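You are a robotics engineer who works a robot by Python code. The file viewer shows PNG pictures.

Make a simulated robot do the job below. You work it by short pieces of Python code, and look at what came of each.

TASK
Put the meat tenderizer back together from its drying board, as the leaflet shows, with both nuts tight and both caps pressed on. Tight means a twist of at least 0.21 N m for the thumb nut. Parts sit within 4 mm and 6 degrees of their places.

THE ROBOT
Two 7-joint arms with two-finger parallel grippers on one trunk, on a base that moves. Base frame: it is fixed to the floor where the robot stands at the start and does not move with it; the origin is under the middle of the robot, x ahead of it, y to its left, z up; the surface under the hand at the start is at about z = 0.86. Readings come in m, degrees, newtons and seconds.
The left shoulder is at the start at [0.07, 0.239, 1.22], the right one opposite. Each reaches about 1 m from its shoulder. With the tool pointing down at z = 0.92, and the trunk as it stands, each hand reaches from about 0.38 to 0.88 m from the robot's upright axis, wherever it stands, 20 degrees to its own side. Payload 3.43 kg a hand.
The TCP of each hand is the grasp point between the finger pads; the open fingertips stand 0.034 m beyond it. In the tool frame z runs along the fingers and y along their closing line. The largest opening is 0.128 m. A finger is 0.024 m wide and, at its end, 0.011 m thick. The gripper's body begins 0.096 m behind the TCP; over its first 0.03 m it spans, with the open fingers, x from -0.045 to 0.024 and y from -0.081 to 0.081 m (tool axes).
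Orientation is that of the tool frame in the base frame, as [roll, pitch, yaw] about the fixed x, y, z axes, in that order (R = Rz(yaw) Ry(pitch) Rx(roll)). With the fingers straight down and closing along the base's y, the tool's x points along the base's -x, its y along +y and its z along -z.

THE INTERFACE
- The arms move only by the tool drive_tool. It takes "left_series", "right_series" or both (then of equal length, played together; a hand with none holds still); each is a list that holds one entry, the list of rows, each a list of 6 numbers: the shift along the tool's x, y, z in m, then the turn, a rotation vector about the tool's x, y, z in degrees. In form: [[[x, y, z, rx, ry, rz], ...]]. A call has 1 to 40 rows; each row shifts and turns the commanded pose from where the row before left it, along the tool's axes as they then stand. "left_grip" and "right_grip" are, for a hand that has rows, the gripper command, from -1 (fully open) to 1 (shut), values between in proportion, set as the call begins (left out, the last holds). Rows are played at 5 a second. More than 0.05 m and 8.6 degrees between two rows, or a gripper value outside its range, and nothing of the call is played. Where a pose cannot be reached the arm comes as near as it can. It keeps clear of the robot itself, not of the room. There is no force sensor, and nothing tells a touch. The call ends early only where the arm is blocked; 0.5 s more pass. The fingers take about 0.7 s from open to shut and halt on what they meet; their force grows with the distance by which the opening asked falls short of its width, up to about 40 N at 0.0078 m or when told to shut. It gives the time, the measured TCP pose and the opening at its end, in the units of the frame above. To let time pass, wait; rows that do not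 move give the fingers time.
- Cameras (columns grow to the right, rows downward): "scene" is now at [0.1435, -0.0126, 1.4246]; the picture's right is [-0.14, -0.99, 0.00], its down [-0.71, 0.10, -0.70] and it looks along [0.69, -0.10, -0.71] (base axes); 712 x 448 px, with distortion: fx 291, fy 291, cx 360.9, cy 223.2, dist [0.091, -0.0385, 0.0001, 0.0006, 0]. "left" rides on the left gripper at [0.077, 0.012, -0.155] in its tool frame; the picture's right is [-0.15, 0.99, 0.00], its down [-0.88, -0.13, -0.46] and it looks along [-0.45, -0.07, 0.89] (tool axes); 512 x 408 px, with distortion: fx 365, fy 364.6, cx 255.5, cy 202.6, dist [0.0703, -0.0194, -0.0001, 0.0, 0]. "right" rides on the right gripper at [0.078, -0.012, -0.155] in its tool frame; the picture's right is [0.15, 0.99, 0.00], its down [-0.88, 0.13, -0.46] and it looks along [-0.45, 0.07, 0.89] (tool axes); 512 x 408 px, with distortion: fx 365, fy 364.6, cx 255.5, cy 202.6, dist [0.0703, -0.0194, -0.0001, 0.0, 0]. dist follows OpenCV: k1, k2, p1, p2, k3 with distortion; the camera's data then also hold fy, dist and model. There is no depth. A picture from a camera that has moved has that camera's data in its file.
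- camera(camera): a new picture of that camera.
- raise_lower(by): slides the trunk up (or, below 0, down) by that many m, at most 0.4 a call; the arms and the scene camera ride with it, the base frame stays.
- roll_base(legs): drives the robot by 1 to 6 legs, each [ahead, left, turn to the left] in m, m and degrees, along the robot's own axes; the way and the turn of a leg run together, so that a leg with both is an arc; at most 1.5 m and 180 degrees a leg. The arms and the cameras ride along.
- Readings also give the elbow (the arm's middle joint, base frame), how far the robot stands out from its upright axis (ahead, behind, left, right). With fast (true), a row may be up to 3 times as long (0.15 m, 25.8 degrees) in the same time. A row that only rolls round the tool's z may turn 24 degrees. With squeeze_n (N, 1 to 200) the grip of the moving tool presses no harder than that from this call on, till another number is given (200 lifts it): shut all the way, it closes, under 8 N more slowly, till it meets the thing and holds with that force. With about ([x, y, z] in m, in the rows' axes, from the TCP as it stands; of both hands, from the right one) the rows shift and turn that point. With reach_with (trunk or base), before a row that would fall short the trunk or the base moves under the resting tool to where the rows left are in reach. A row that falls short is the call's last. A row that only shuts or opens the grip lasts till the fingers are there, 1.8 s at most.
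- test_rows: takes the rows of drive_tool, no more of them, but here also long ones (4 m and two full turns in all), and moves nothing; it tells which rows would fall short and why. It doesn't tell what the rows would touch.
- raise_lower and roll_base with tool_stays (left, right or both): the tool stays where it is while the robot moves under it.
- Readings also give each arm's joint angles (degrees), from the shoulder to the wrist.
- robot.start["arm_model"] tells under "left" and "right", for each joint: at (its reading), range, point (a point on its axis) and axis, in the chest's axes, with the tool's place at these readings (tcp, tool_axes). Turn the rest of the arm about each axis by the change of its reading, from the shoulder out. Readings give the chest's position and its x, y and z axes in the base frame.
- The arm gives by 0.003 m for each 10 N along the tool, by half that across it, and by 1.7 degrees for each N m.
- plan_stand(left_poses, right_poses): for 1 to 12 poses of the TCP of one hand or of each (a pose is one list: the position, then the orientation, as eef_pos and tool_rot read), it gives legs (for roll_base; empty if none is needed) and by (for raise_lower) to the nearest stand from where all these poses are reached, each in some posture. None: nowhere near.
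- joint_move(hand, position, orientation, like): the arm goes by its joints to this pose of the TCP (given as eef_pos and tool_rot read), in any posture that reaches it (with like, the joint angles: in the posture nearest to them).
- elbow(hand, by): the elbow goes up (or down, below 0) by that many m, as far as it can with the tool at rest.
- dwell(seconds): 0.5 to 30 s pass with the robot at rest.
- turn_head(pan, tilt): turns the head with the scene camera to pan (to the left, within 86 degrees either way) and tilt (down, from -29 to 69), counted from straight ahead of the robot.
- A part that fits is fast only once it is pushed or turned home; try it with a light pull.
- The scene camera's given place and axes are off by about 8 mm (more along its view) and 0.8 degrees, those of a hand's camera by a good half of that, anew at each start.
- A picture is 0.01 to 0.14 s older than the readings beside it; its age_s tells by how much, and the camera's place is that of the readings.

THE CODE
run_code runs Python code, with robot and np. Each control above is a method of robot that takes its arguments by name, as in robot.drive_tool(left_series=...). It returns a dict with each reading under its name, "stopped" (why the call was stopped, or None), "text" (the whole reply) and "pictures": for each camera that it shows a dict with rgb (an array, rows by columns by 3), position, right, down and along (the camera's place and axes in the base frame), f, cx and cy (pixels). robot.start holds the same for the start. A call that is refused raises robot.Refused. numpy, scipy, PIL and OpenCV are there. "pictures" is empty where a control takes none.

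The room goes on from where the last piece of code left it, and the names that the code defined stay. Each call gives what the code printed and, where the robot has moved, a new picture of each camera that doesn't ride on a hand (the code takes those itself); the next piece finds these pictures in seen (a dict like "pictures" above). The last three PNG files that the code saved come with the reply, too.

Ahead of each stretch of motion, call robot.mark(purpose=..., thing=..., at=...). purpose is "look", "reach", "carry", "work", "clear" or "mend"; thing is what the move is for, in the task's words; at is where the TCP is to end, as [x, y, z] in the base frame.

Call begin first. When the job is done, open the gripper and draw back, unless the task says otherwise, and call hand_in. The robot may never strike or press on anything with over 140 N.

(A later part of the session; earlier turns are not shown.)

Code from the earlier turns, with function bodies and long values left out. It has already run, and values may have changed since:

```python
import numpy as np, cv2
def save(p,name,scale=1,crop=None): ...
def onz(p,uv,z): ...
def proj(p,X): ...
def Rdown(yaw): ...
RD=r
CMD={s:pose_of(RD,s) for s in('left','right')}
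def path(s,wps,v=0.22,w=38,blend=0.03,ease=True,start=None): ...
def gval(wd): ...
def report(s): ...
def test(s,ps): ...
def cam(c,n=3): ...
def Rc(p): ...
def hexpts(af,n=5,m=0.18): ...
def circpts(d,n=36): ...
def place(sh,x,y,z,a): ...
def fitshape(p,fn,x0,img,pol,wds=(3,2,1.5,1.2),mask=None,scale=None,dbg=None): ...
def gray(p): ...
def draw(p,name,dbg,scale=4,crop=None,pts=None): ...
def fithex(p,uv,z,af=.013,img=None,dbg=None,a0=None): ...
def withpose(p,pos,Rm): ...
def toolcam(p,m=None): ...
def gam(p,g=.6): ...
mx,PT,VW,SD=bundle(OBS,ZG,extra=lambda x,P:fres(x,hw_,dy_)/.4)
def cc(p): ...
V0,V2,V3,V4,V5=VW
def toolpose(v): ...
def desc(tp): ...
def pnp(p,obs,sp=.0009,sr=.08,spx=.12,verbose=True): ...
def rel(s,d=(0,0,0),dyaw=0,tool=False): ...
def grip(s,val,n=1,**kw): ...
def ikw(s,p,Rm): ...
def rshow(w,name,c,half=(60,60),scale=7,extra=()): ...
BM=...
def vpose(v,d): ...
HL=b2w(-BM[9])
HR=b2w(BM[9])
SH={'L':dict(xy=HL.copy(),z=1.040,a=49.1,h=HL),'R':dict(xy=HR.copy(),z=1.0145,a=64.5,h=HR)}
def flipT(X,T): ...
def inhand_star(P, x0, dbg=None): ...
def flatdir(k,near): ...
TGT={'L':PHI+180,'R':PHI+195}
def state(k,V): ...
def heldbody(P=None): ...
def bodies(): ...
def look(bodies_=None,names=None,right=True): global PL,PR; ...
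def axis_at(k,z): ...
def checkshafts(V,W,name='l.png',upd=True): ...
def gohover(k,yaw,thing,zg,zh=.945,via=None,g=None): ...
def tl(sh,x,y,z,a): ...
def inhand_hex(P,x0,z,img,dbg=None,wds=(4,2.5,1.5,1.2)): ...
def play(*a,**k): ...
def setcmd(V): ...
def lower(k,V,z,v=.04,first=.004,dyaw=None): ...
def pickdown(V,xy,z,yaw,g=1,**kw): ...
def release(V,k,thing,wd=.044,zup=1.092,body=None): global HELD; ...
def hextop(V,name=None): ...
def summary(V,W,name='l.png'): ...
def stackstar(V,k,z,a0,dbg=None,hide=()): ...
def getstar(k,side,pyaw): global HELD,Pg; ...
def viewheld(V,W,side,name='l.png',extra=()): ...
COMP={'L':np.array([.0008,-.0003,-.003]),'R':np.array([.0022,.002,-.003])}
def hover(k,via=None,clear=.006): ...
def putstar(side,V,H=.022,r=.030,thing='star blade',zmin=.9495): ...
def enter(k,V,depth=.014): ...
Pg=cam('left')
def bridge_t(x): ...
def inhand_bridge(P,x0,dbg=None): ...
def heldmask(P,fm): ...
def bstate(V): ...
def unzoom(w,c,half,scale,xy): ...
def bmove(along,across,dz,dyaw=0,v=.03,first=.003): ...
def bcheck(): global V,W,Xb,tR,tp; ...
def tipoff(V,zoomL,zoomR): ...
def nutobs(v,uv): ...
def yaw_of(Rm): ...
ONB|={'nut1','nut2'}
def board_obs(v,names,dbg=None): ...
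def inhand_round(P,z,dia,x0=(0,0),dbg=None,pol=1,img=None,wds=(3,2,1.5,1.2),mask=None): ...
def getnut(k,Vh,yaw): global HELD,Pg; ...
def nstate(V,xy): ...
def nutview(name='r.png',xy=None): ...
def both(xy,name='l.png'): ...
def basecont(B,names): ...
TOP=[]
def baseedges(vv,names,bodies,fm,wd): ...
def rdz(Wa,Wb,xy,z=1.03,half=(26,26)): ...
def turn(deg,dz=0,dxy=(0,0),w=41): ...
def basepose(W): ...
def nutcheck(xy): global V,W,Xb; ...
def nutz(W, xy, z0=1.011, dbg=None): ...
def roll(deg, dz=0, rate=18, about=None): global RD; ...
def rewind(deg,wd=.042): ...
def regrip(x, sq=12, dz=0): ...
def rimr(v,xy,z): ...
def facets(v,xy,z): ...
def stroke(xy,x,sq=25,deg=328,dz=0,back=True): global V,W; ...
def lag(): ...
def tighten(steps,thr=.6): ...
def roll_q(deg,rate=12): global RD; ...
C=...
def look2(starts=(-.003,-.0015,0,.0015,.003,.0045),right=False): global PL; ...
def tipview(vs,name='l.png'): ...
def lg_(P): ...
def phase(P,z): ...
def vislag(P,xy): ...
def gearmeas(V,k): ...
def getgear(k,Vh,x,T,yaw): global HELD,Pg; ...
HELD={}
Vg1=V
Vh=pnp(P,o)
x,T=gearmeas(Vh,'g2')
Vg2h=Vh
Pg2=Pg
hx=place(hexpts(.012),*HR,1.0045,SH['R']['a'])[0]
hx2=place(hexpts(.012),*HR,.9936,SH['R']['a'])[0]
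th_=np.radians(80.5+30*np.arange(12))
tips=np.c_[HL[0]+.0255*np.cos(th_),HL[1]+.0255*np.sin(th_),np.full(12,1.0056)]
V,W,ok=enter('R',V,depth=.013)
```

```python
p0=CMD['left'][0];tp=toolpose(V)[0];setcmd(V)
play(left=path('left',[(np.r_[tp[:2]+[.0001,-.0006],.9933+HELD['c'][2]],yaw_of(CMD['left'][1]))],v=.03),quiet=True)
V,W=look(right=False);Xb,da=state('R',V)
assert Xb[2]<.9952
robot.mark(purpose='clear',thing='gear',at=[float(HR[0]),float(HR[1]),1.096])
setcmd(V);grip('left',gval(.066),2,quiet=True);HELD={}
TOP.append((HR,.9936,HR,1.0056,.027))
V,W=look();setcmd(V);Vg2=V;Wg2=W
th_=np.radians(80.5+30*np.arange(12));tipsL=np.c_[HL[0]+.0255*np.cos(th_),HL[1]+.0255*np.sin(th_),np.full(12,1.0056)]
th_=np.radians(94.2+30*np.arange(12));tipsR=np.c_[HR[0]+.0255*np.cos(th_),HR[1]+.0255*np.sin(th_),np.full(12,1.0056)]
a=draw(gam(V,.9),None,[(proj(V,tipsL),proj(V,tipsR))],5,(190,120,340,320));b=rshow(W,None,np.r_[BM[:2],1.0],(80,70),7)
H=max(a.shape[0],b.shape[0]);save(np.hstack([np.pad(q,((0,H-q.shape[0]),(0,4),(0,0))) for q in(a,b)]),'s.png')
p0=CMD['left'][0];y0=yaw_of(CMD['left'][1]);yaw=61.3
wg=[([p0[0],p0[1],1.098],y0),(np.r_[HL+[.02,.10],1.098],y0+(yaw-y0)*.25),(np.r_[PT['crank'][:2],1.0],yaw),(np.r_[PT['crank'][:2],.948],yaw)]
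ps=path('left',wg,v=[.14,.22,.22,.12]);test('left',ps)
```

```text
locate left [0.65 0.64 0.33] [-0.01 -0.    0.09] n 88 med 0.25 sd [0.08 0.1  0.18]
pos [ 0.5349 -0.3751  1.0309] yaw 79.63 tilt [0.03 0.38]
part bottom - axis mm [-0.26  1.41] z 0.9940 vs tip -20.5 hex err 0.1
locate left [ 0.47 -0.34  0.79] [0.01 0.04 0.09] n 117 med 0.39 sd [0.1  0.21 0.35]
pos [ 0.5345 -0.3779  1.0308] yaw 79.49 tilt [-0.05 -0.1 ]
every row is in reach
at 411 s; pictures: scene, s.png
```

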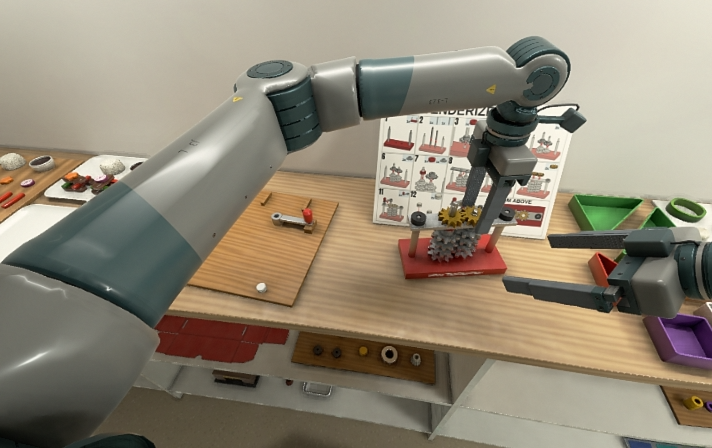

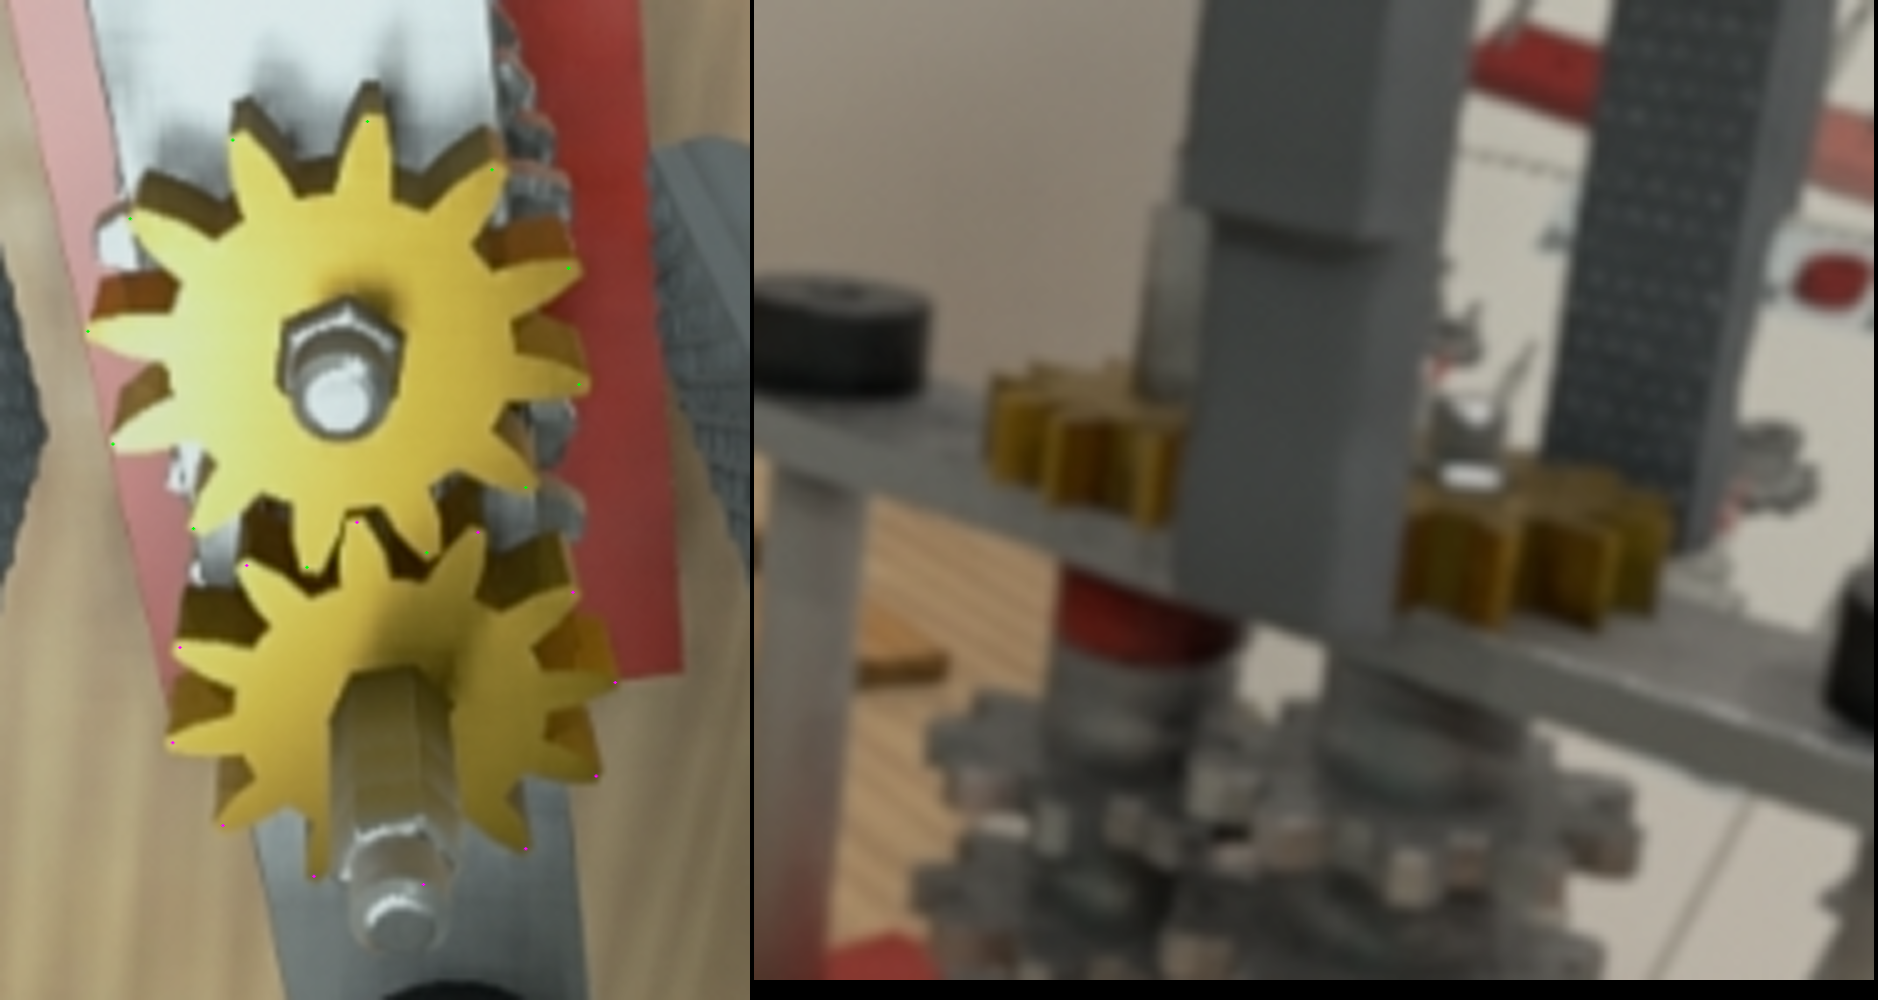

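```python
robot.mark(purpose='reach',thing='crank',at=[float(PT['crank'][0]),float(PT['crank'][1]),.9035])
play(left=ps,quiet=True);report('left')
P=cam('left');v=cc(P);d=[];o=board_obs(v,ONB,d);print([a[2] for a in o]);Vh=pnp(P,o);Vh['dbg']=d;print(desc(toolpose(Vh)),desc(toolpose(v)))
Vch=Vh
save(draw(gam(Vh,.8),None,d,2),'l.png')
```

```text
left t 415.8 pos [0.7611 0.0278 0.9472] yaw 61.6 err mm [ 0.3  2.4 -0.8] deg [-0.07  0.04  0.22] w 0.0665 q [84.9, 57.2, -86.9, 99.0, -92.9, 88.9, -46.5] chz 1.2139 stop None
['crank']
pnp [ 0.65 -1.35 -0.26] [-0.01 -0.01  0.  ] res [0.01]
pos [0.7604 0.0274 0.9483] yaw 61.56 tilt [-0.04 -0.16] pos [0.7598 0.0287 0.9486] yaw 61.56 tilt [-0.04 -0.15]
at 416 s; pictures: scene, l.png
```

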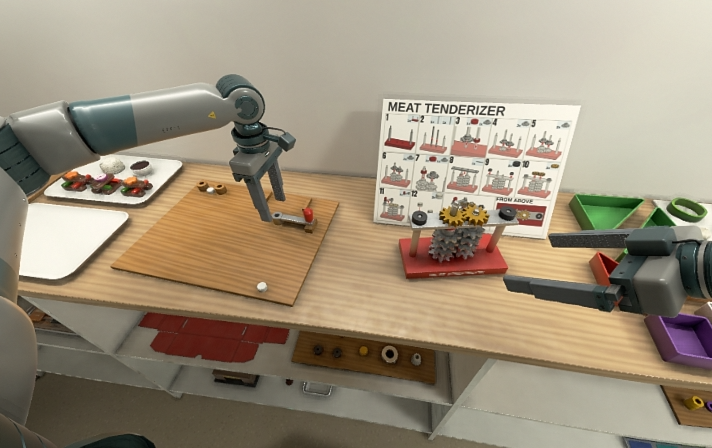

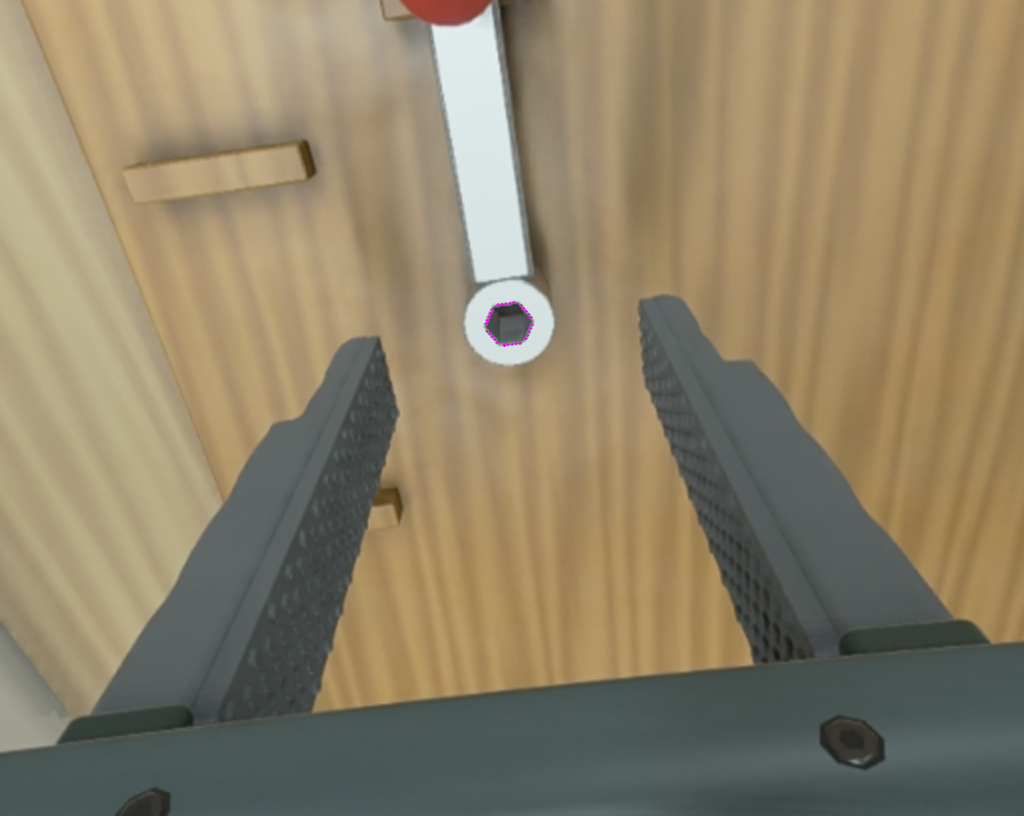

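```python
d=[];f=fithex(Vh,proj(Vh,PT['crank']),PT['crank'][2],dbg=d,a0=31);x=f[0];print(x,f[1])
r=fitshape(Vh,lambda y:place(circpts(y[2],36),y[0],y[1],.8913,0),[x[0],x[1],.025],Vh['f32'][...,2],-1,wds=(3,2,1.2),scale=1e-3,dbg=d);print(r)
# arm edges
from scipy.ndimage import map_coordinates
def armdir(V,c,z,h0,rs=np.arange(.018,.068,.002),img=None):
    img=V['f32'][...,2] if img is None else img;u=np.array([np.cos(np.radians(h0)),np.sin(np.radians(h0))]);n=np.array([-u[1],u[0]]);ss=np.arange(-.014,.01401,.0001);L=[]
    for r_ in rs:
        X=np.c_[c[0]+r_*u[0]+ss*n[0],c[1]+r_*u[1]+ss*n[1],np.full(len(ss),z)];q=proj(V,X)
        if q[:,1].min()<2: continue
        g=np.gradient(map_coordinates(img,[q[:,1],q[:,0]],order=3));L.append((r_,ss[g.argmax()],ss[g.argmin()]))
    L=np.array(L);p=np.polyfit(L[:,0],L[:,1:].mean(1),1);return h0+np.degrees(np.arctan(p[0])),p[1],np.median(L[:,2]-L[:,1]),len(L)
print(armdir(Vh,x[:2],.890,-118.7))
a=draw(gam(Vh,.9),None,d,8,(215,115,295,200))
pts=[(proj(Vg2h,C(x[:2],.8913,.025)),proj(Vg2h,C(x[:2],.867,.025)))]
b=draw(gam(Vg2h,.9),None,pts,8,(0,215,80,300))
pts=[(proj(Pg2c:=cc(Pg2),C(x[:2],.8913,.025)),proj(Pg2c,C(x[:2],.867,.025)))]
save(np.hstack([a,b]),'l.png')
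S=seen['scene'];save(cv2.resize(S['rgb'][190:245,255:335],None,fx=10,fy=10,interpolation=cv2.INTER_CUBIC),'s.png')
```

```text
[ 0.7608  0.0254  0.0126 31.4905] 0.0866753630572169
(array([0.7607, 0.0254, 0.0263]), 0.09931468921644819, np.float64(1.0))
(np.float64(-118.46200351546352), np.float64(-7.246153846162309e-05), np.float64(0.015199999999999908), 25)
at 416 s; pictures: l.png, s.png
```

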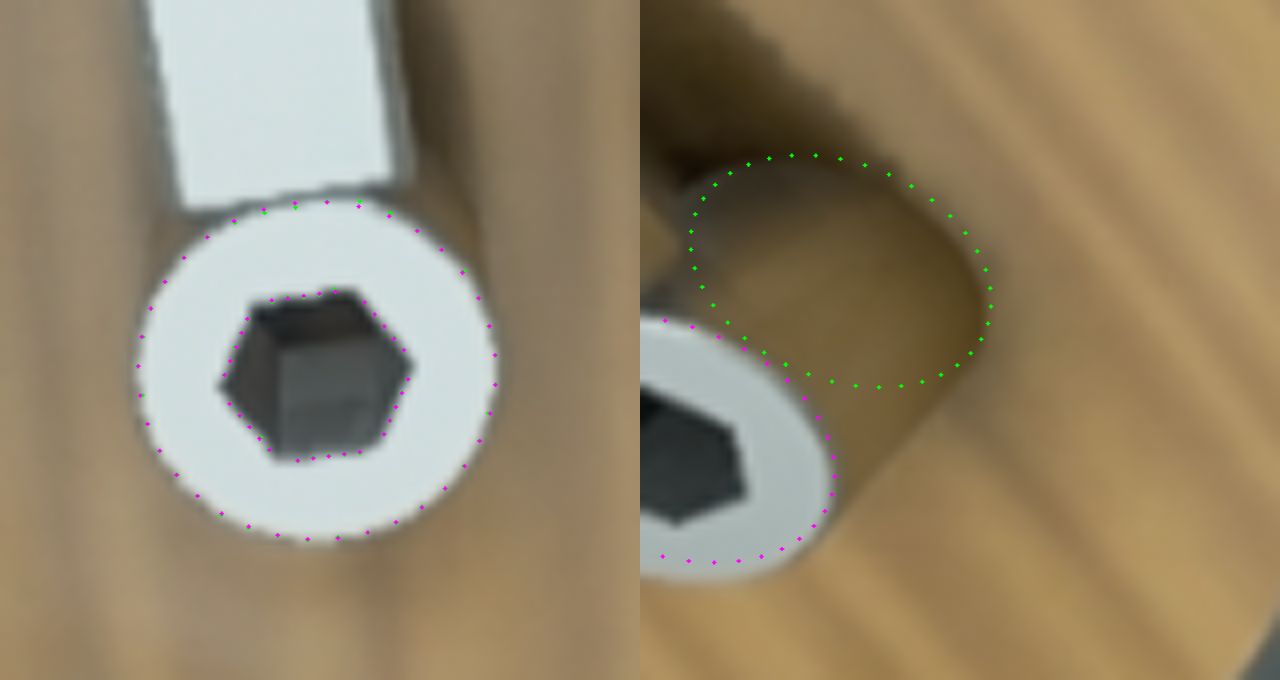

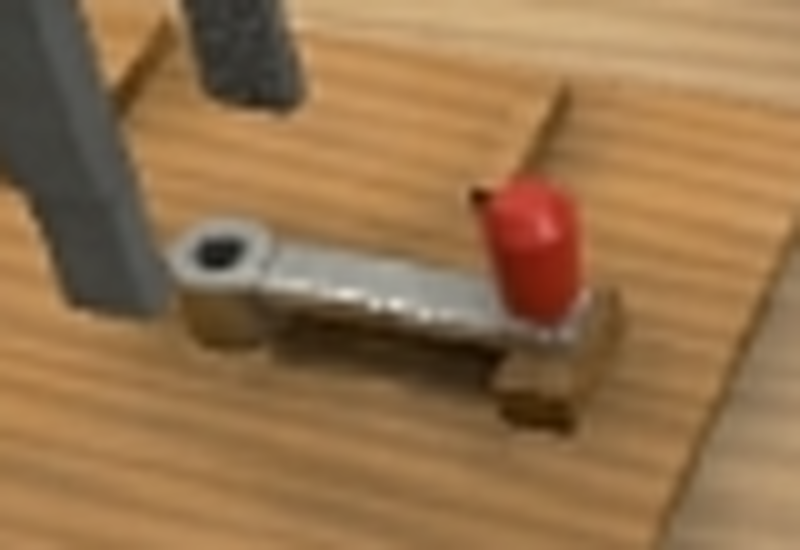

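```python
dy=yaw_of(CMD['left'][1])-yaw_of(toolpose(Vh)[1])
pickdown(Vh,x[:2],.9035,61.5+dy);ONB.discard('crank');print(RD['left_gripper_width'])
Pg=cam('left');zg=np.mean([RD['left_eef_pos'][2],toolpose(cc(Pg))[0][2],.9045]);d=[]
xh=inhand_hex(Pg,[0,0,0],zg-.8913,gray(Pg),dbg=d);Pg['dbg']=d;print('zg',zg);Pgc=Pg
def arm_inhand(P,c,z):
    t=toolcam(P);t['f32']=P['f32'];return armdir(t,c,z,0,rs=np.arange(.02,.062,.002))
print(arm_inhand(Pg,xh[:2],zg-.890))
HELD=dict(c=np.array([xh[0],xh[1],zg-.867]),a=xh[3]-30,r=.015,h=.0243,H=.0243,zd=zg-.867)
save(draw(gam(Pg,.9),None,d,4,(170,0,340,250)),'l.png')
```

```text
left t 417.9 pos [0.7615 0.0243 0.9038] yaw 61.3 err mm [ 0.7 -1.1  0.3] deg [-0.02  0.01 -0.11] w 0.0258 q [80.9, 56.3, -87.9, 97.7, -95.9, 85.0, -47.0] chz 1.2135 stop None
0.0258
in hand hex [-0.7  -0.07 12.76] flat ang -0.2 res 0.08
zg 0.9042295948893034
(np.float64(0.048366555632780625), np.float64(4.718614718606185e-05), np.float64(0.015099999999999909), 21)
at 418 s; pictures: scene, l.png
```

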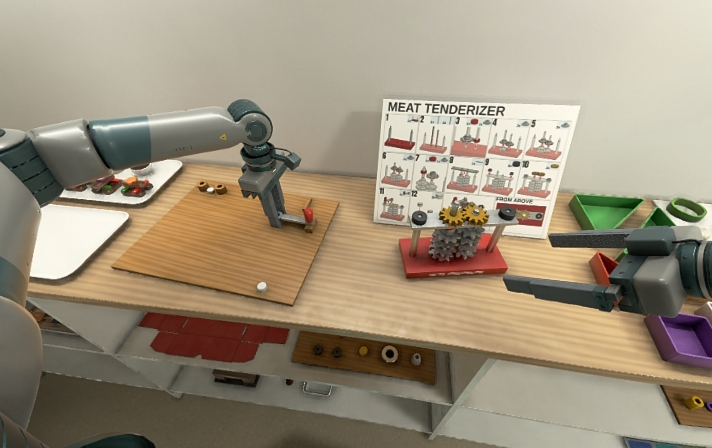

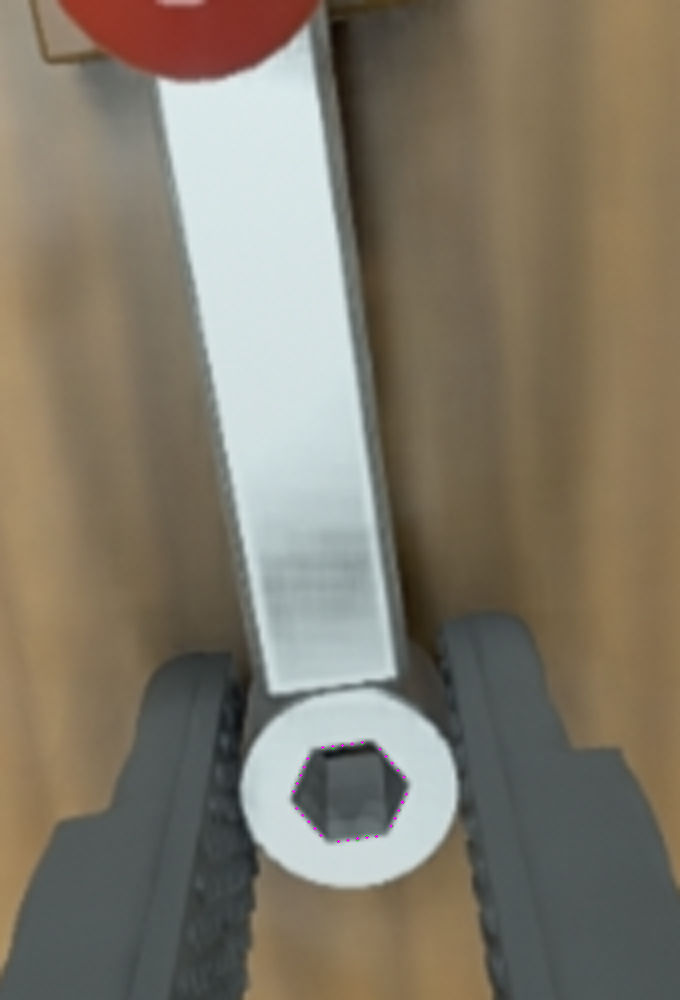

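```python
_hm2=heldmask
def heldmask(P,fm):
    m=_hm2(P,fm)
    if HELD.get('crank'):
        m=m.astype(np.uint8);z=HELD['zd']
        for X in ([[a,b,c] for a in(0,.10) for b in(-.011,.011) for c in(z-.025,z-.015)],[[a,b,c] for a in(.072,.104) for b in(-.015,.015) for c in(z-.057,z-.02)]):
            mm=np.zeros_like(m);cv2.fillConvexPoly(mm,cv2.convexHull(proj(toolcam(P),X).astype(np.int32)),1);m|=cv2.dilate(mm,np.ones((5,5),np.uint8))
        m=m>0
    return m
HELD['crank']=True;HELD['a']=0.;HELD['yaw']=80.5-120
COMP['L']=np.array([.0005,.001,-.001])
robot.mark(purpose='carry',thing='crank',at=[float(HL[0]),float(HL[1]),1.043])
hover('L',via=[rel('left',(0,0,.055))]);report('left')
V,W=look();state('L',V)
xh=inhand_hex(PL,[*HELD['c'][:2],0],HELD['zd']-.0243,gray(PL),wds=(2,1.5,1.2));print(arm_inhand(PL,xh[:2],HELD['zd']-.023))
viewheld(V,W,'L')
save(np.hstack([draw(gam(p,.9),None,[],4,(190,0,310,230)) for p in (Pgc,PL)]),'s.png')
```

```text
left t 422.8 pos [ 0.5453 -0.3287  1.081 ] yaw -39.3 err mm [ 1.5  0.3 -1.2] deg [-0.01  0.11  0.15] w 0.0258 q [95.1, 10.3, -81.2, 88.0, -85.4, 99.6, -110.7] chz 1.2155 stop None
locate left [ 1.27  1.16 -0.5 ] [-0.04 -0.05  0.07] n 80 med 0.32 sd [0.16 0.2  0.36]
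pos [ 0.5441 -0.3295  1.0796] yaw -39.28 tilt [-0.14 -0.02]
part bottom - axis mm [0.67 0.45] z 1.0424 vs tip 2.4 hex err 0.2
in hand hex [-0.65 -0.09 12.78] flat ang 0.2 res 0.06
(np.float64(2.140154831103168), np.float64(-0.007028138528138572), np.float64(0.0021999999999999867), 21)
at 423 s; pictures: scene, l.png, s.png
```

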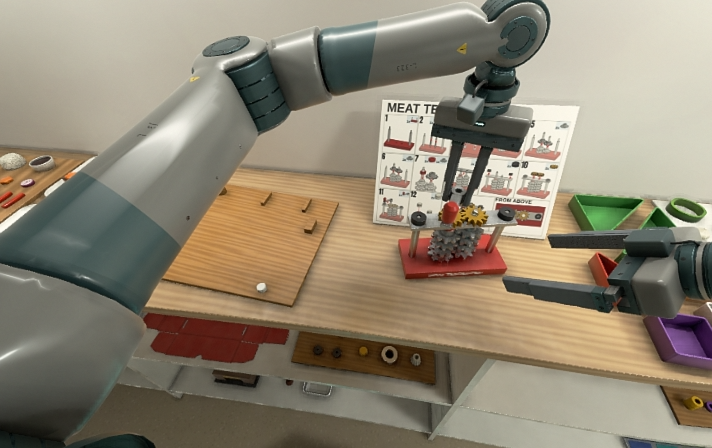

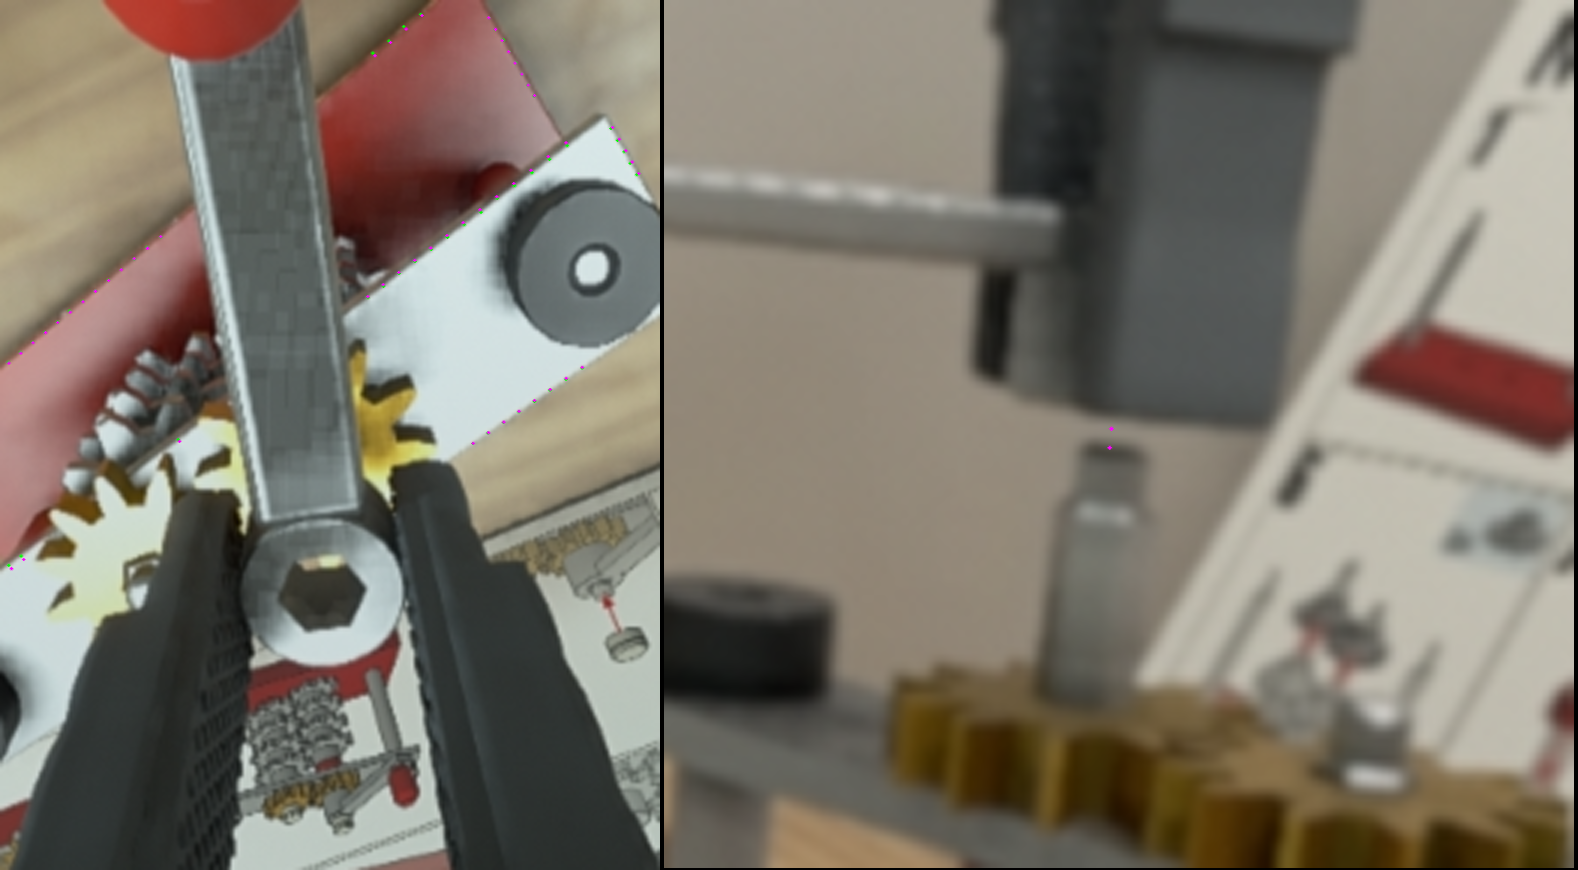

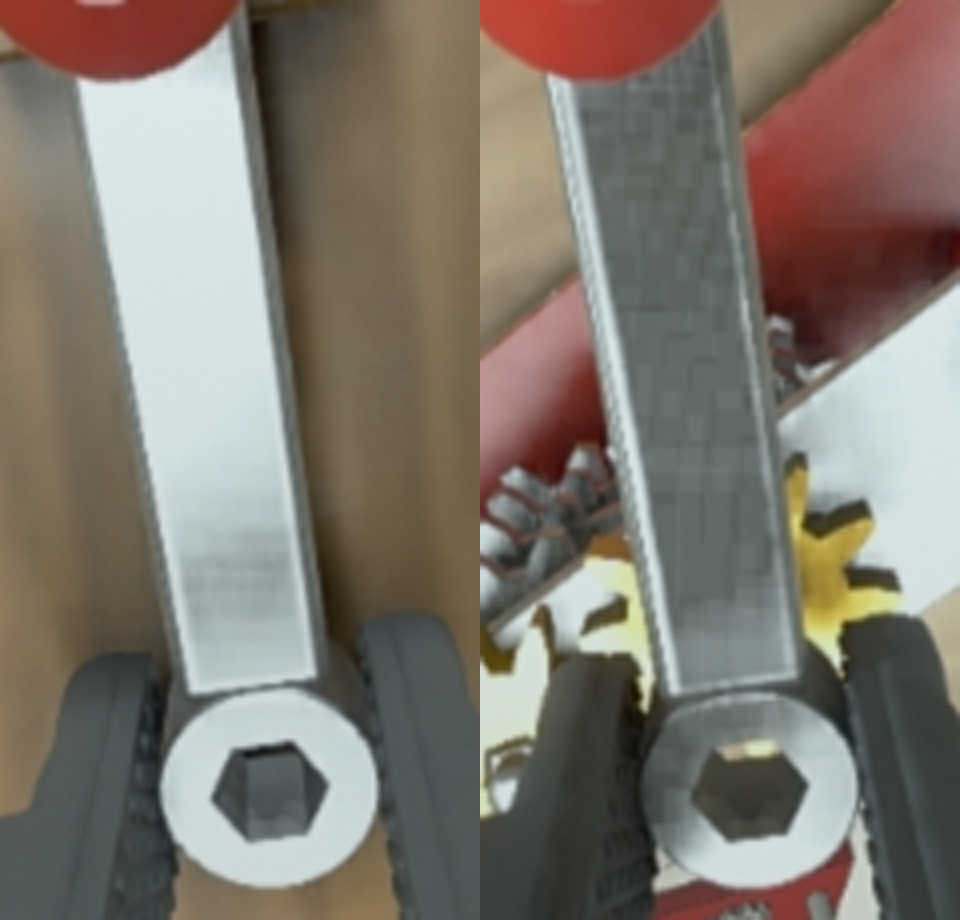

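```python
V,W,ok=enter('L',V);print(ok)
xh=inhand_hex(PL,[*HELD['c'][:2],0],HELD['zd']-.0243,gray(PL),wds=(2,1.5,1.2))
viewheld(V,W,'L')
```

```text
part bottom - axis mm [0.67 0.45] z 1.0424 vs tip 2.4 hex err 0.2
locate left [2.07 1.14 0.43] [-0.03 -0.05  0.07] n 78 med 0.28 sd [0.15 0.19 0.31]
pos [ 0.5429 -0.3305  1.0627] yaw -39.26 tilt [0.11 0.32]
part bottom - axis mm [-0.38 -0.3 ] z 1.0255 vs tip -14.5 hex err 0.2
True
in hand hex [-0.64 -0.08 12.78] flat ang -0.2 res 0.08
at 424 s; pictures: scene, l.png
```

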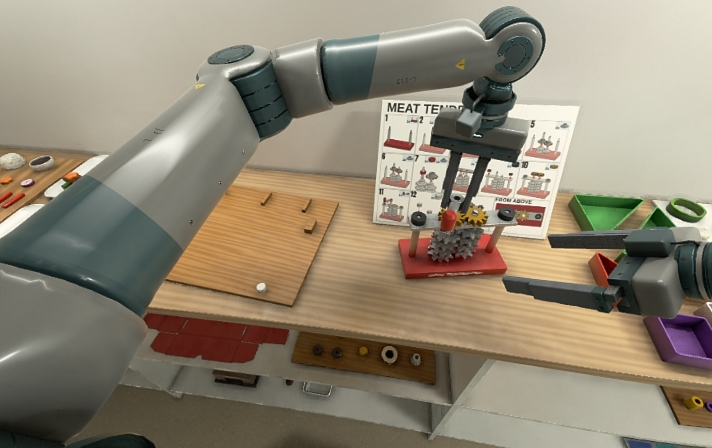

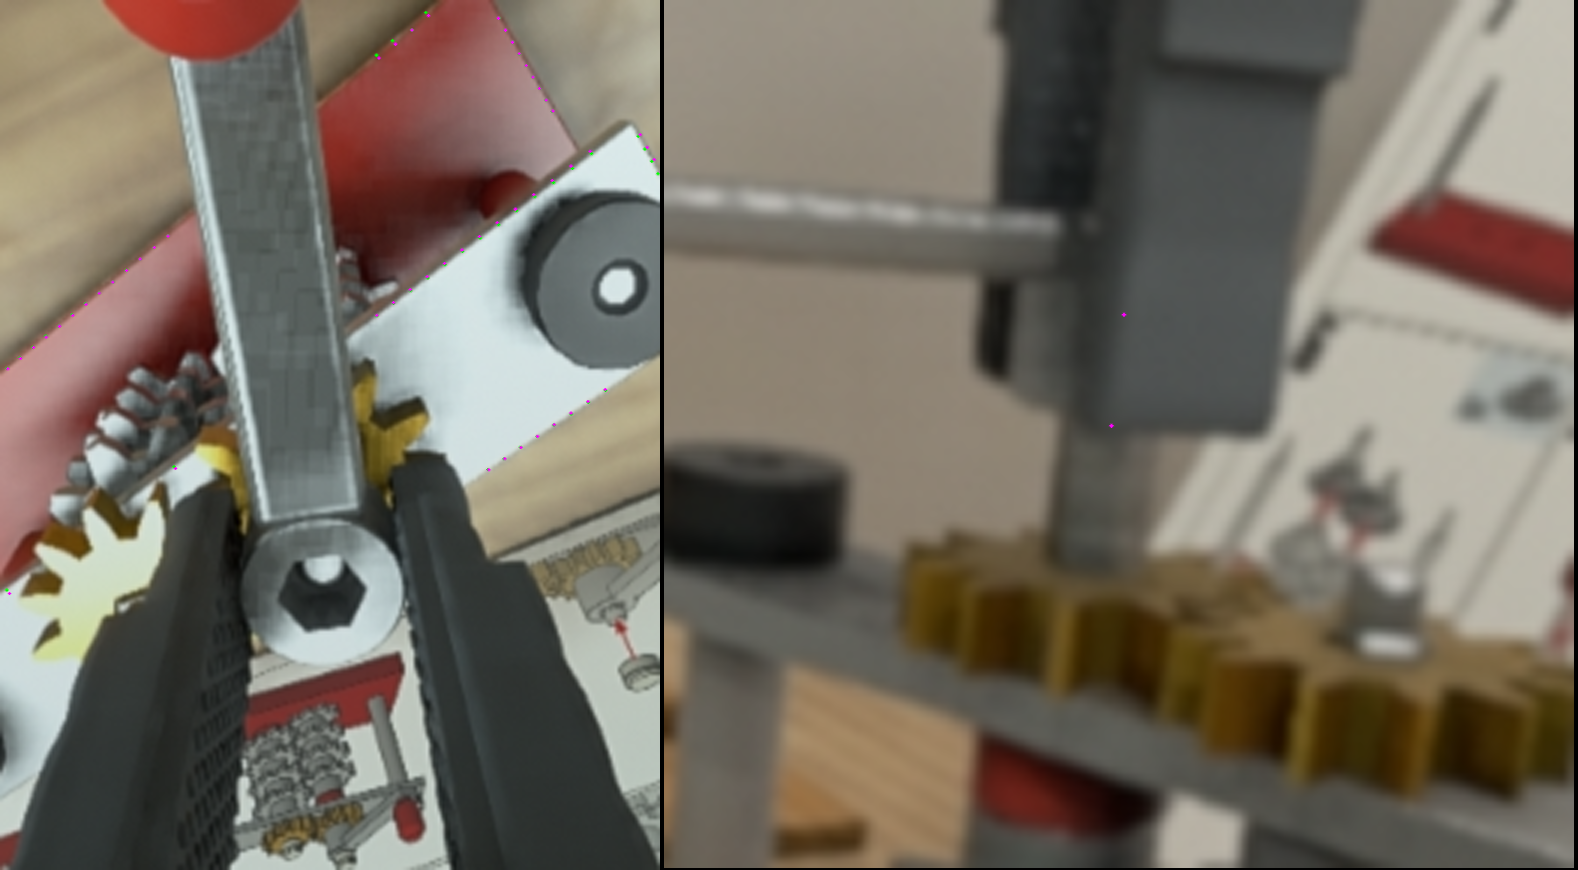

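```python
tp=toolpose(V)[0];setcmd(V)
play(left=path('left',[(np.r_[tp[:2]+[.0003,.0002],1.005+HELD['c'][2]],yaw_of(CMD['left'][1]))],v=.04),quiet=True)
V,W=look();Xb,da=state('L',V)
xh=inhand_hex(PL,[*HELD['c'][:2],0],HELD['zd']-.0243,gray(PL),wds=(2,1.5,1.2))
viewheld(V,W,'L')
# cap 1 from the gear-2 pictures, cap 2 from older ones
for nm,P in (('hover',Vg2h),('grip',cc(Pg2))):
    u=proj(P,np.r_[.560,.070,.877]);print(nm,u)
save(np.hstack([draw(gam(Vg2h,1.3),None,[],8,(205,30,275,100)),draw(gam(Pg2,1.3),None,[],8,(205,25,275,95))]),'s.png')
```

```text
locate left [ 0.19  1.15 -0.97] [-0.04 -0.05  0.06] n 73 med 0.21 sd [0.13 0.17 0.25]
pos [ 0.5429 -0.3302  1.0429] yaw -39.18 tilt [0.29 0.36]
part bottom - axis mm [-0.23  0.03] z 1.0056 vs tip -34.4 hex err 0.3
in hand hex [-0.71 -0.03 12.85] flat ang 0.4 res 0.08
hover [241.9534  56.1372]
grip [248.0029  72.8172]
at 426 s; pictures: scene, l.png, s.png
```

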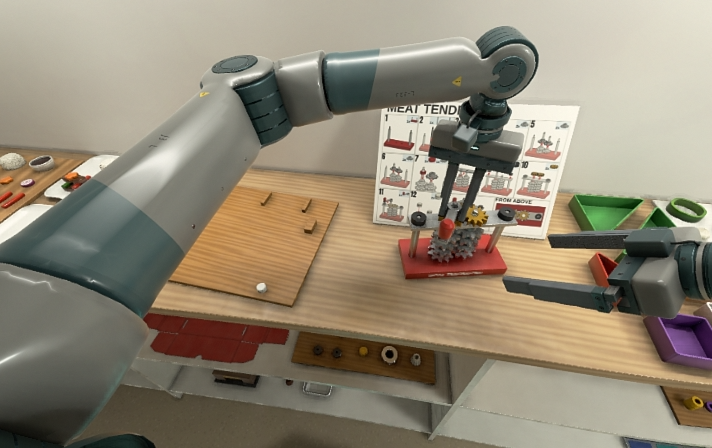

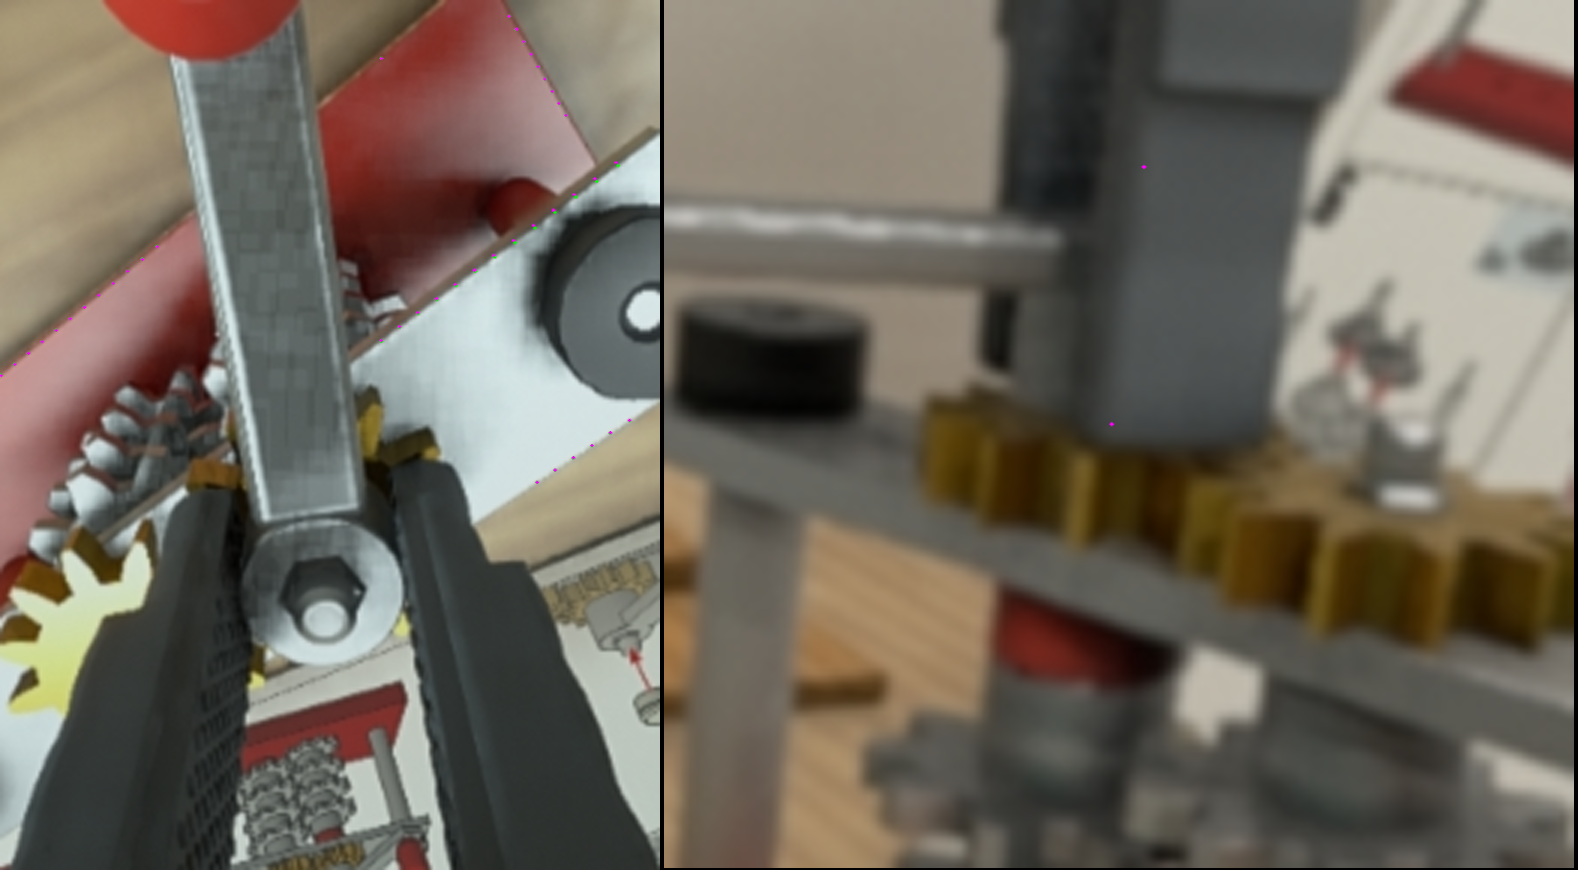

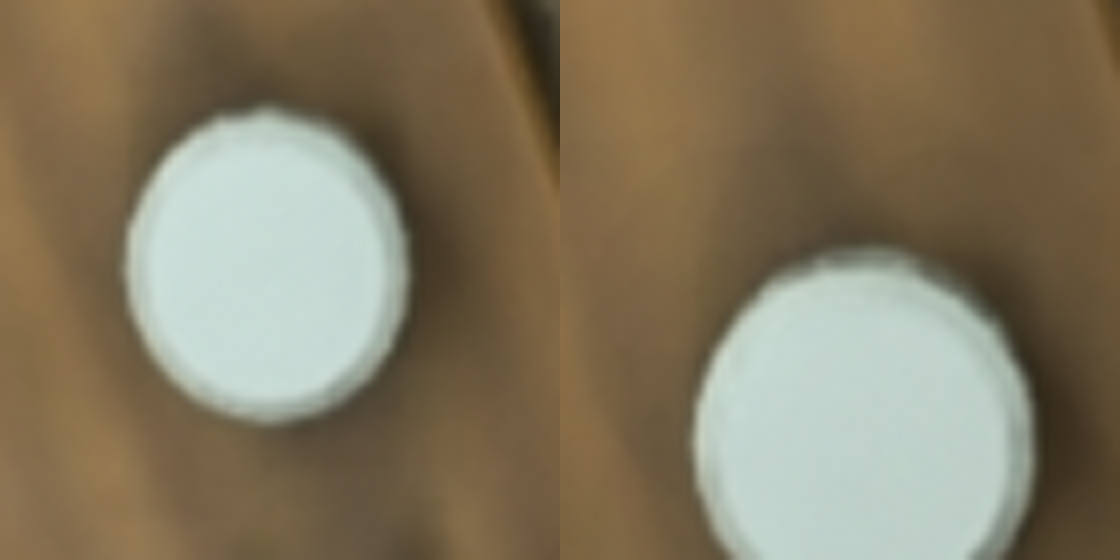

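```python
def capfit(P,xy,z,dia=.0188,dbg=None,wds=(5,3,2,1.2)):
    r=fitshape(P,lambda y:place(circpts(y[2],40),y[0],y[1],z,0),[xy[0],xy[1],dia],P['f32'][...,2],-1,wds=wds,scale=1e-3,dbg=dbg);return r
Vgg=cc(Pg2);tp=toolpose(Vgg);off=np.r_[PT['g2'][:2],0]-np.r_[(tp[0]+tp[1]@[-.0013,-.0001,.025])[:2],0];print(off);Vgg=withpose(Pg2,Vgg['position']+off,Rc(Vgg))
for z in (.873,.877,.880):
    for P,uv in ((Vg2h,(238.5,63)),(Vgg,(243,80))):
        X=np.ravel(onz(P,np.array([uv]),z));r=capfit(P,X[:2],z);print(z,r[0].round(4),round(r[1],2))
S=seen['scene'];a=cv2.resize(S['rgb'][272:302,247:277],None,fx=16,fy=16,interpolation=cv2.INTER_CUBIC)
u=proj(V0,np.r_[.564,.07,.872]);b=draw(V0,None,[(proj(V0,C([.5648,.0707],.877,.0188)),proj(V0,C([.5648,.0707],.867,.0188)))],16,(int(u[0])-15,int(u[1])-15,int(u[0])+15,int(u[1])+15))
u=proj(W,np.r_[.564,.07,.872]);c=draw(W,None,[],16,(int(u[0])-15,int(u[1])-15,int(u[0])+15,int(u[1])+15))[::-1,::-1]
save(np.hstack([a,b,c]),'s.png')
```

```text
[-0.0003  0.0003  0.    ]
0.873 [0.5648 0.0706 0.0196] 0.04
0.873 [0.5645 0.0709 0.0196] 0.11
0.877 [0.5643 0.0705 0.0193] 0.04
0.877 [0.5639 0.0706 0.0192] 0.11
0.88 [0.5639 0.0704 0.019 ] 0.04
0.88 [0.5635 0.0704 0.0188] 0.11
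at 426 s; pictures: s.png
```

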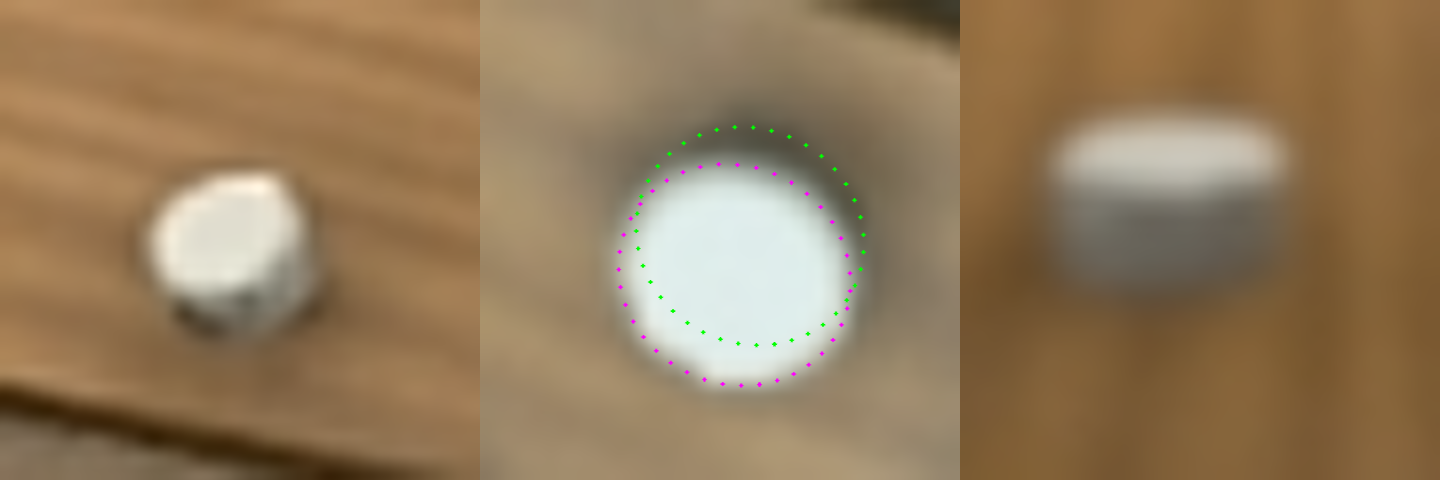

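```python
PT['cap1']=np.array([.5641,.0705,.877])
robot.mark(purpose='clear',thing='crank',at=[float(HL[0]),float(HL[1]),1.10])
setcmd(V);grip('left',gval(.040),2,quiet=True)
HELD=dict(HELD);V,W=look();Vcr,Wcr=V,W;setcmd(V)
xh=inhand_hex(PL,[*HELD['c'][:2],0],HELD['zd']-.0243,gray(PL),wds=(2,1.5,1.2));viewheld(V,W,'L');HELD={}
ua=np.array([np.cos(np.radians(140.7)),np.sin(np.radians(140.7))])
TOP+= [(HL,1.0056,HL,1.030,.015),(HL,1.026,HL+.095*ua,1.026,.012),(HL+.088*ua,1.026,HL+.088*ua,1.062,.015)]
p0=CMD['left'][0];y0=yaw_of(CMD['left'][1]);yaw=20
wg=[([p0[0],p0[1],1.10],y0),(np.r_[HL+[.02,.10],1.10],y0+(yaw-y0)*.25),(np.r_[PT['cap1'][:2],.995],yaw),(np.r_[PT['cap1'][:2],.942],yaw)]
ps=path('left',wg,v=[.14,.22,.22,.12]);test('left',ps+path('left',[(np.r_[PT['cap1'][:2],.9035],yaw)],start=ps[-1]));print(ikw('left',np.r_[PT['cap1'][:2],.942],Rdown(yaw)),ikw('left',np.r_[PT['cap1'][:2],.995],Rdown(yaw)))
print(robot.start['arm_model']['left'] if False else [j['range'] for j in robot.start['arm_model']['left']['joints']] if 'joints' in robot.start['arm_model']['left'] else '')
```

```text
locate left [ 0.41  0.02 -0.69] [-0.06 -0.04  0.06] n 70 med 0.21 sd [0.13 0.12 0.26]
pos [ 0.5426 -0.3291  1.0431] yaw -39.16 tilt [ 0.17 -0.13]
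in hand hex [-0.8  -0.16 12.8 ] flat ang 1.3 res 0.09
every row is in reach
(array([ 86.,  68., -93., 136., -96.,  87., -61.]), np.float64(0.0), 8, array([0.585, 0.407, 1.201])) (array([ 95.,  68., -93., 137., -88.,  90., -61.]), np.float64(0.0), 7, array([0.585, 0.408, 1.232]))
at 426 s; pictures: scene, l.png
```

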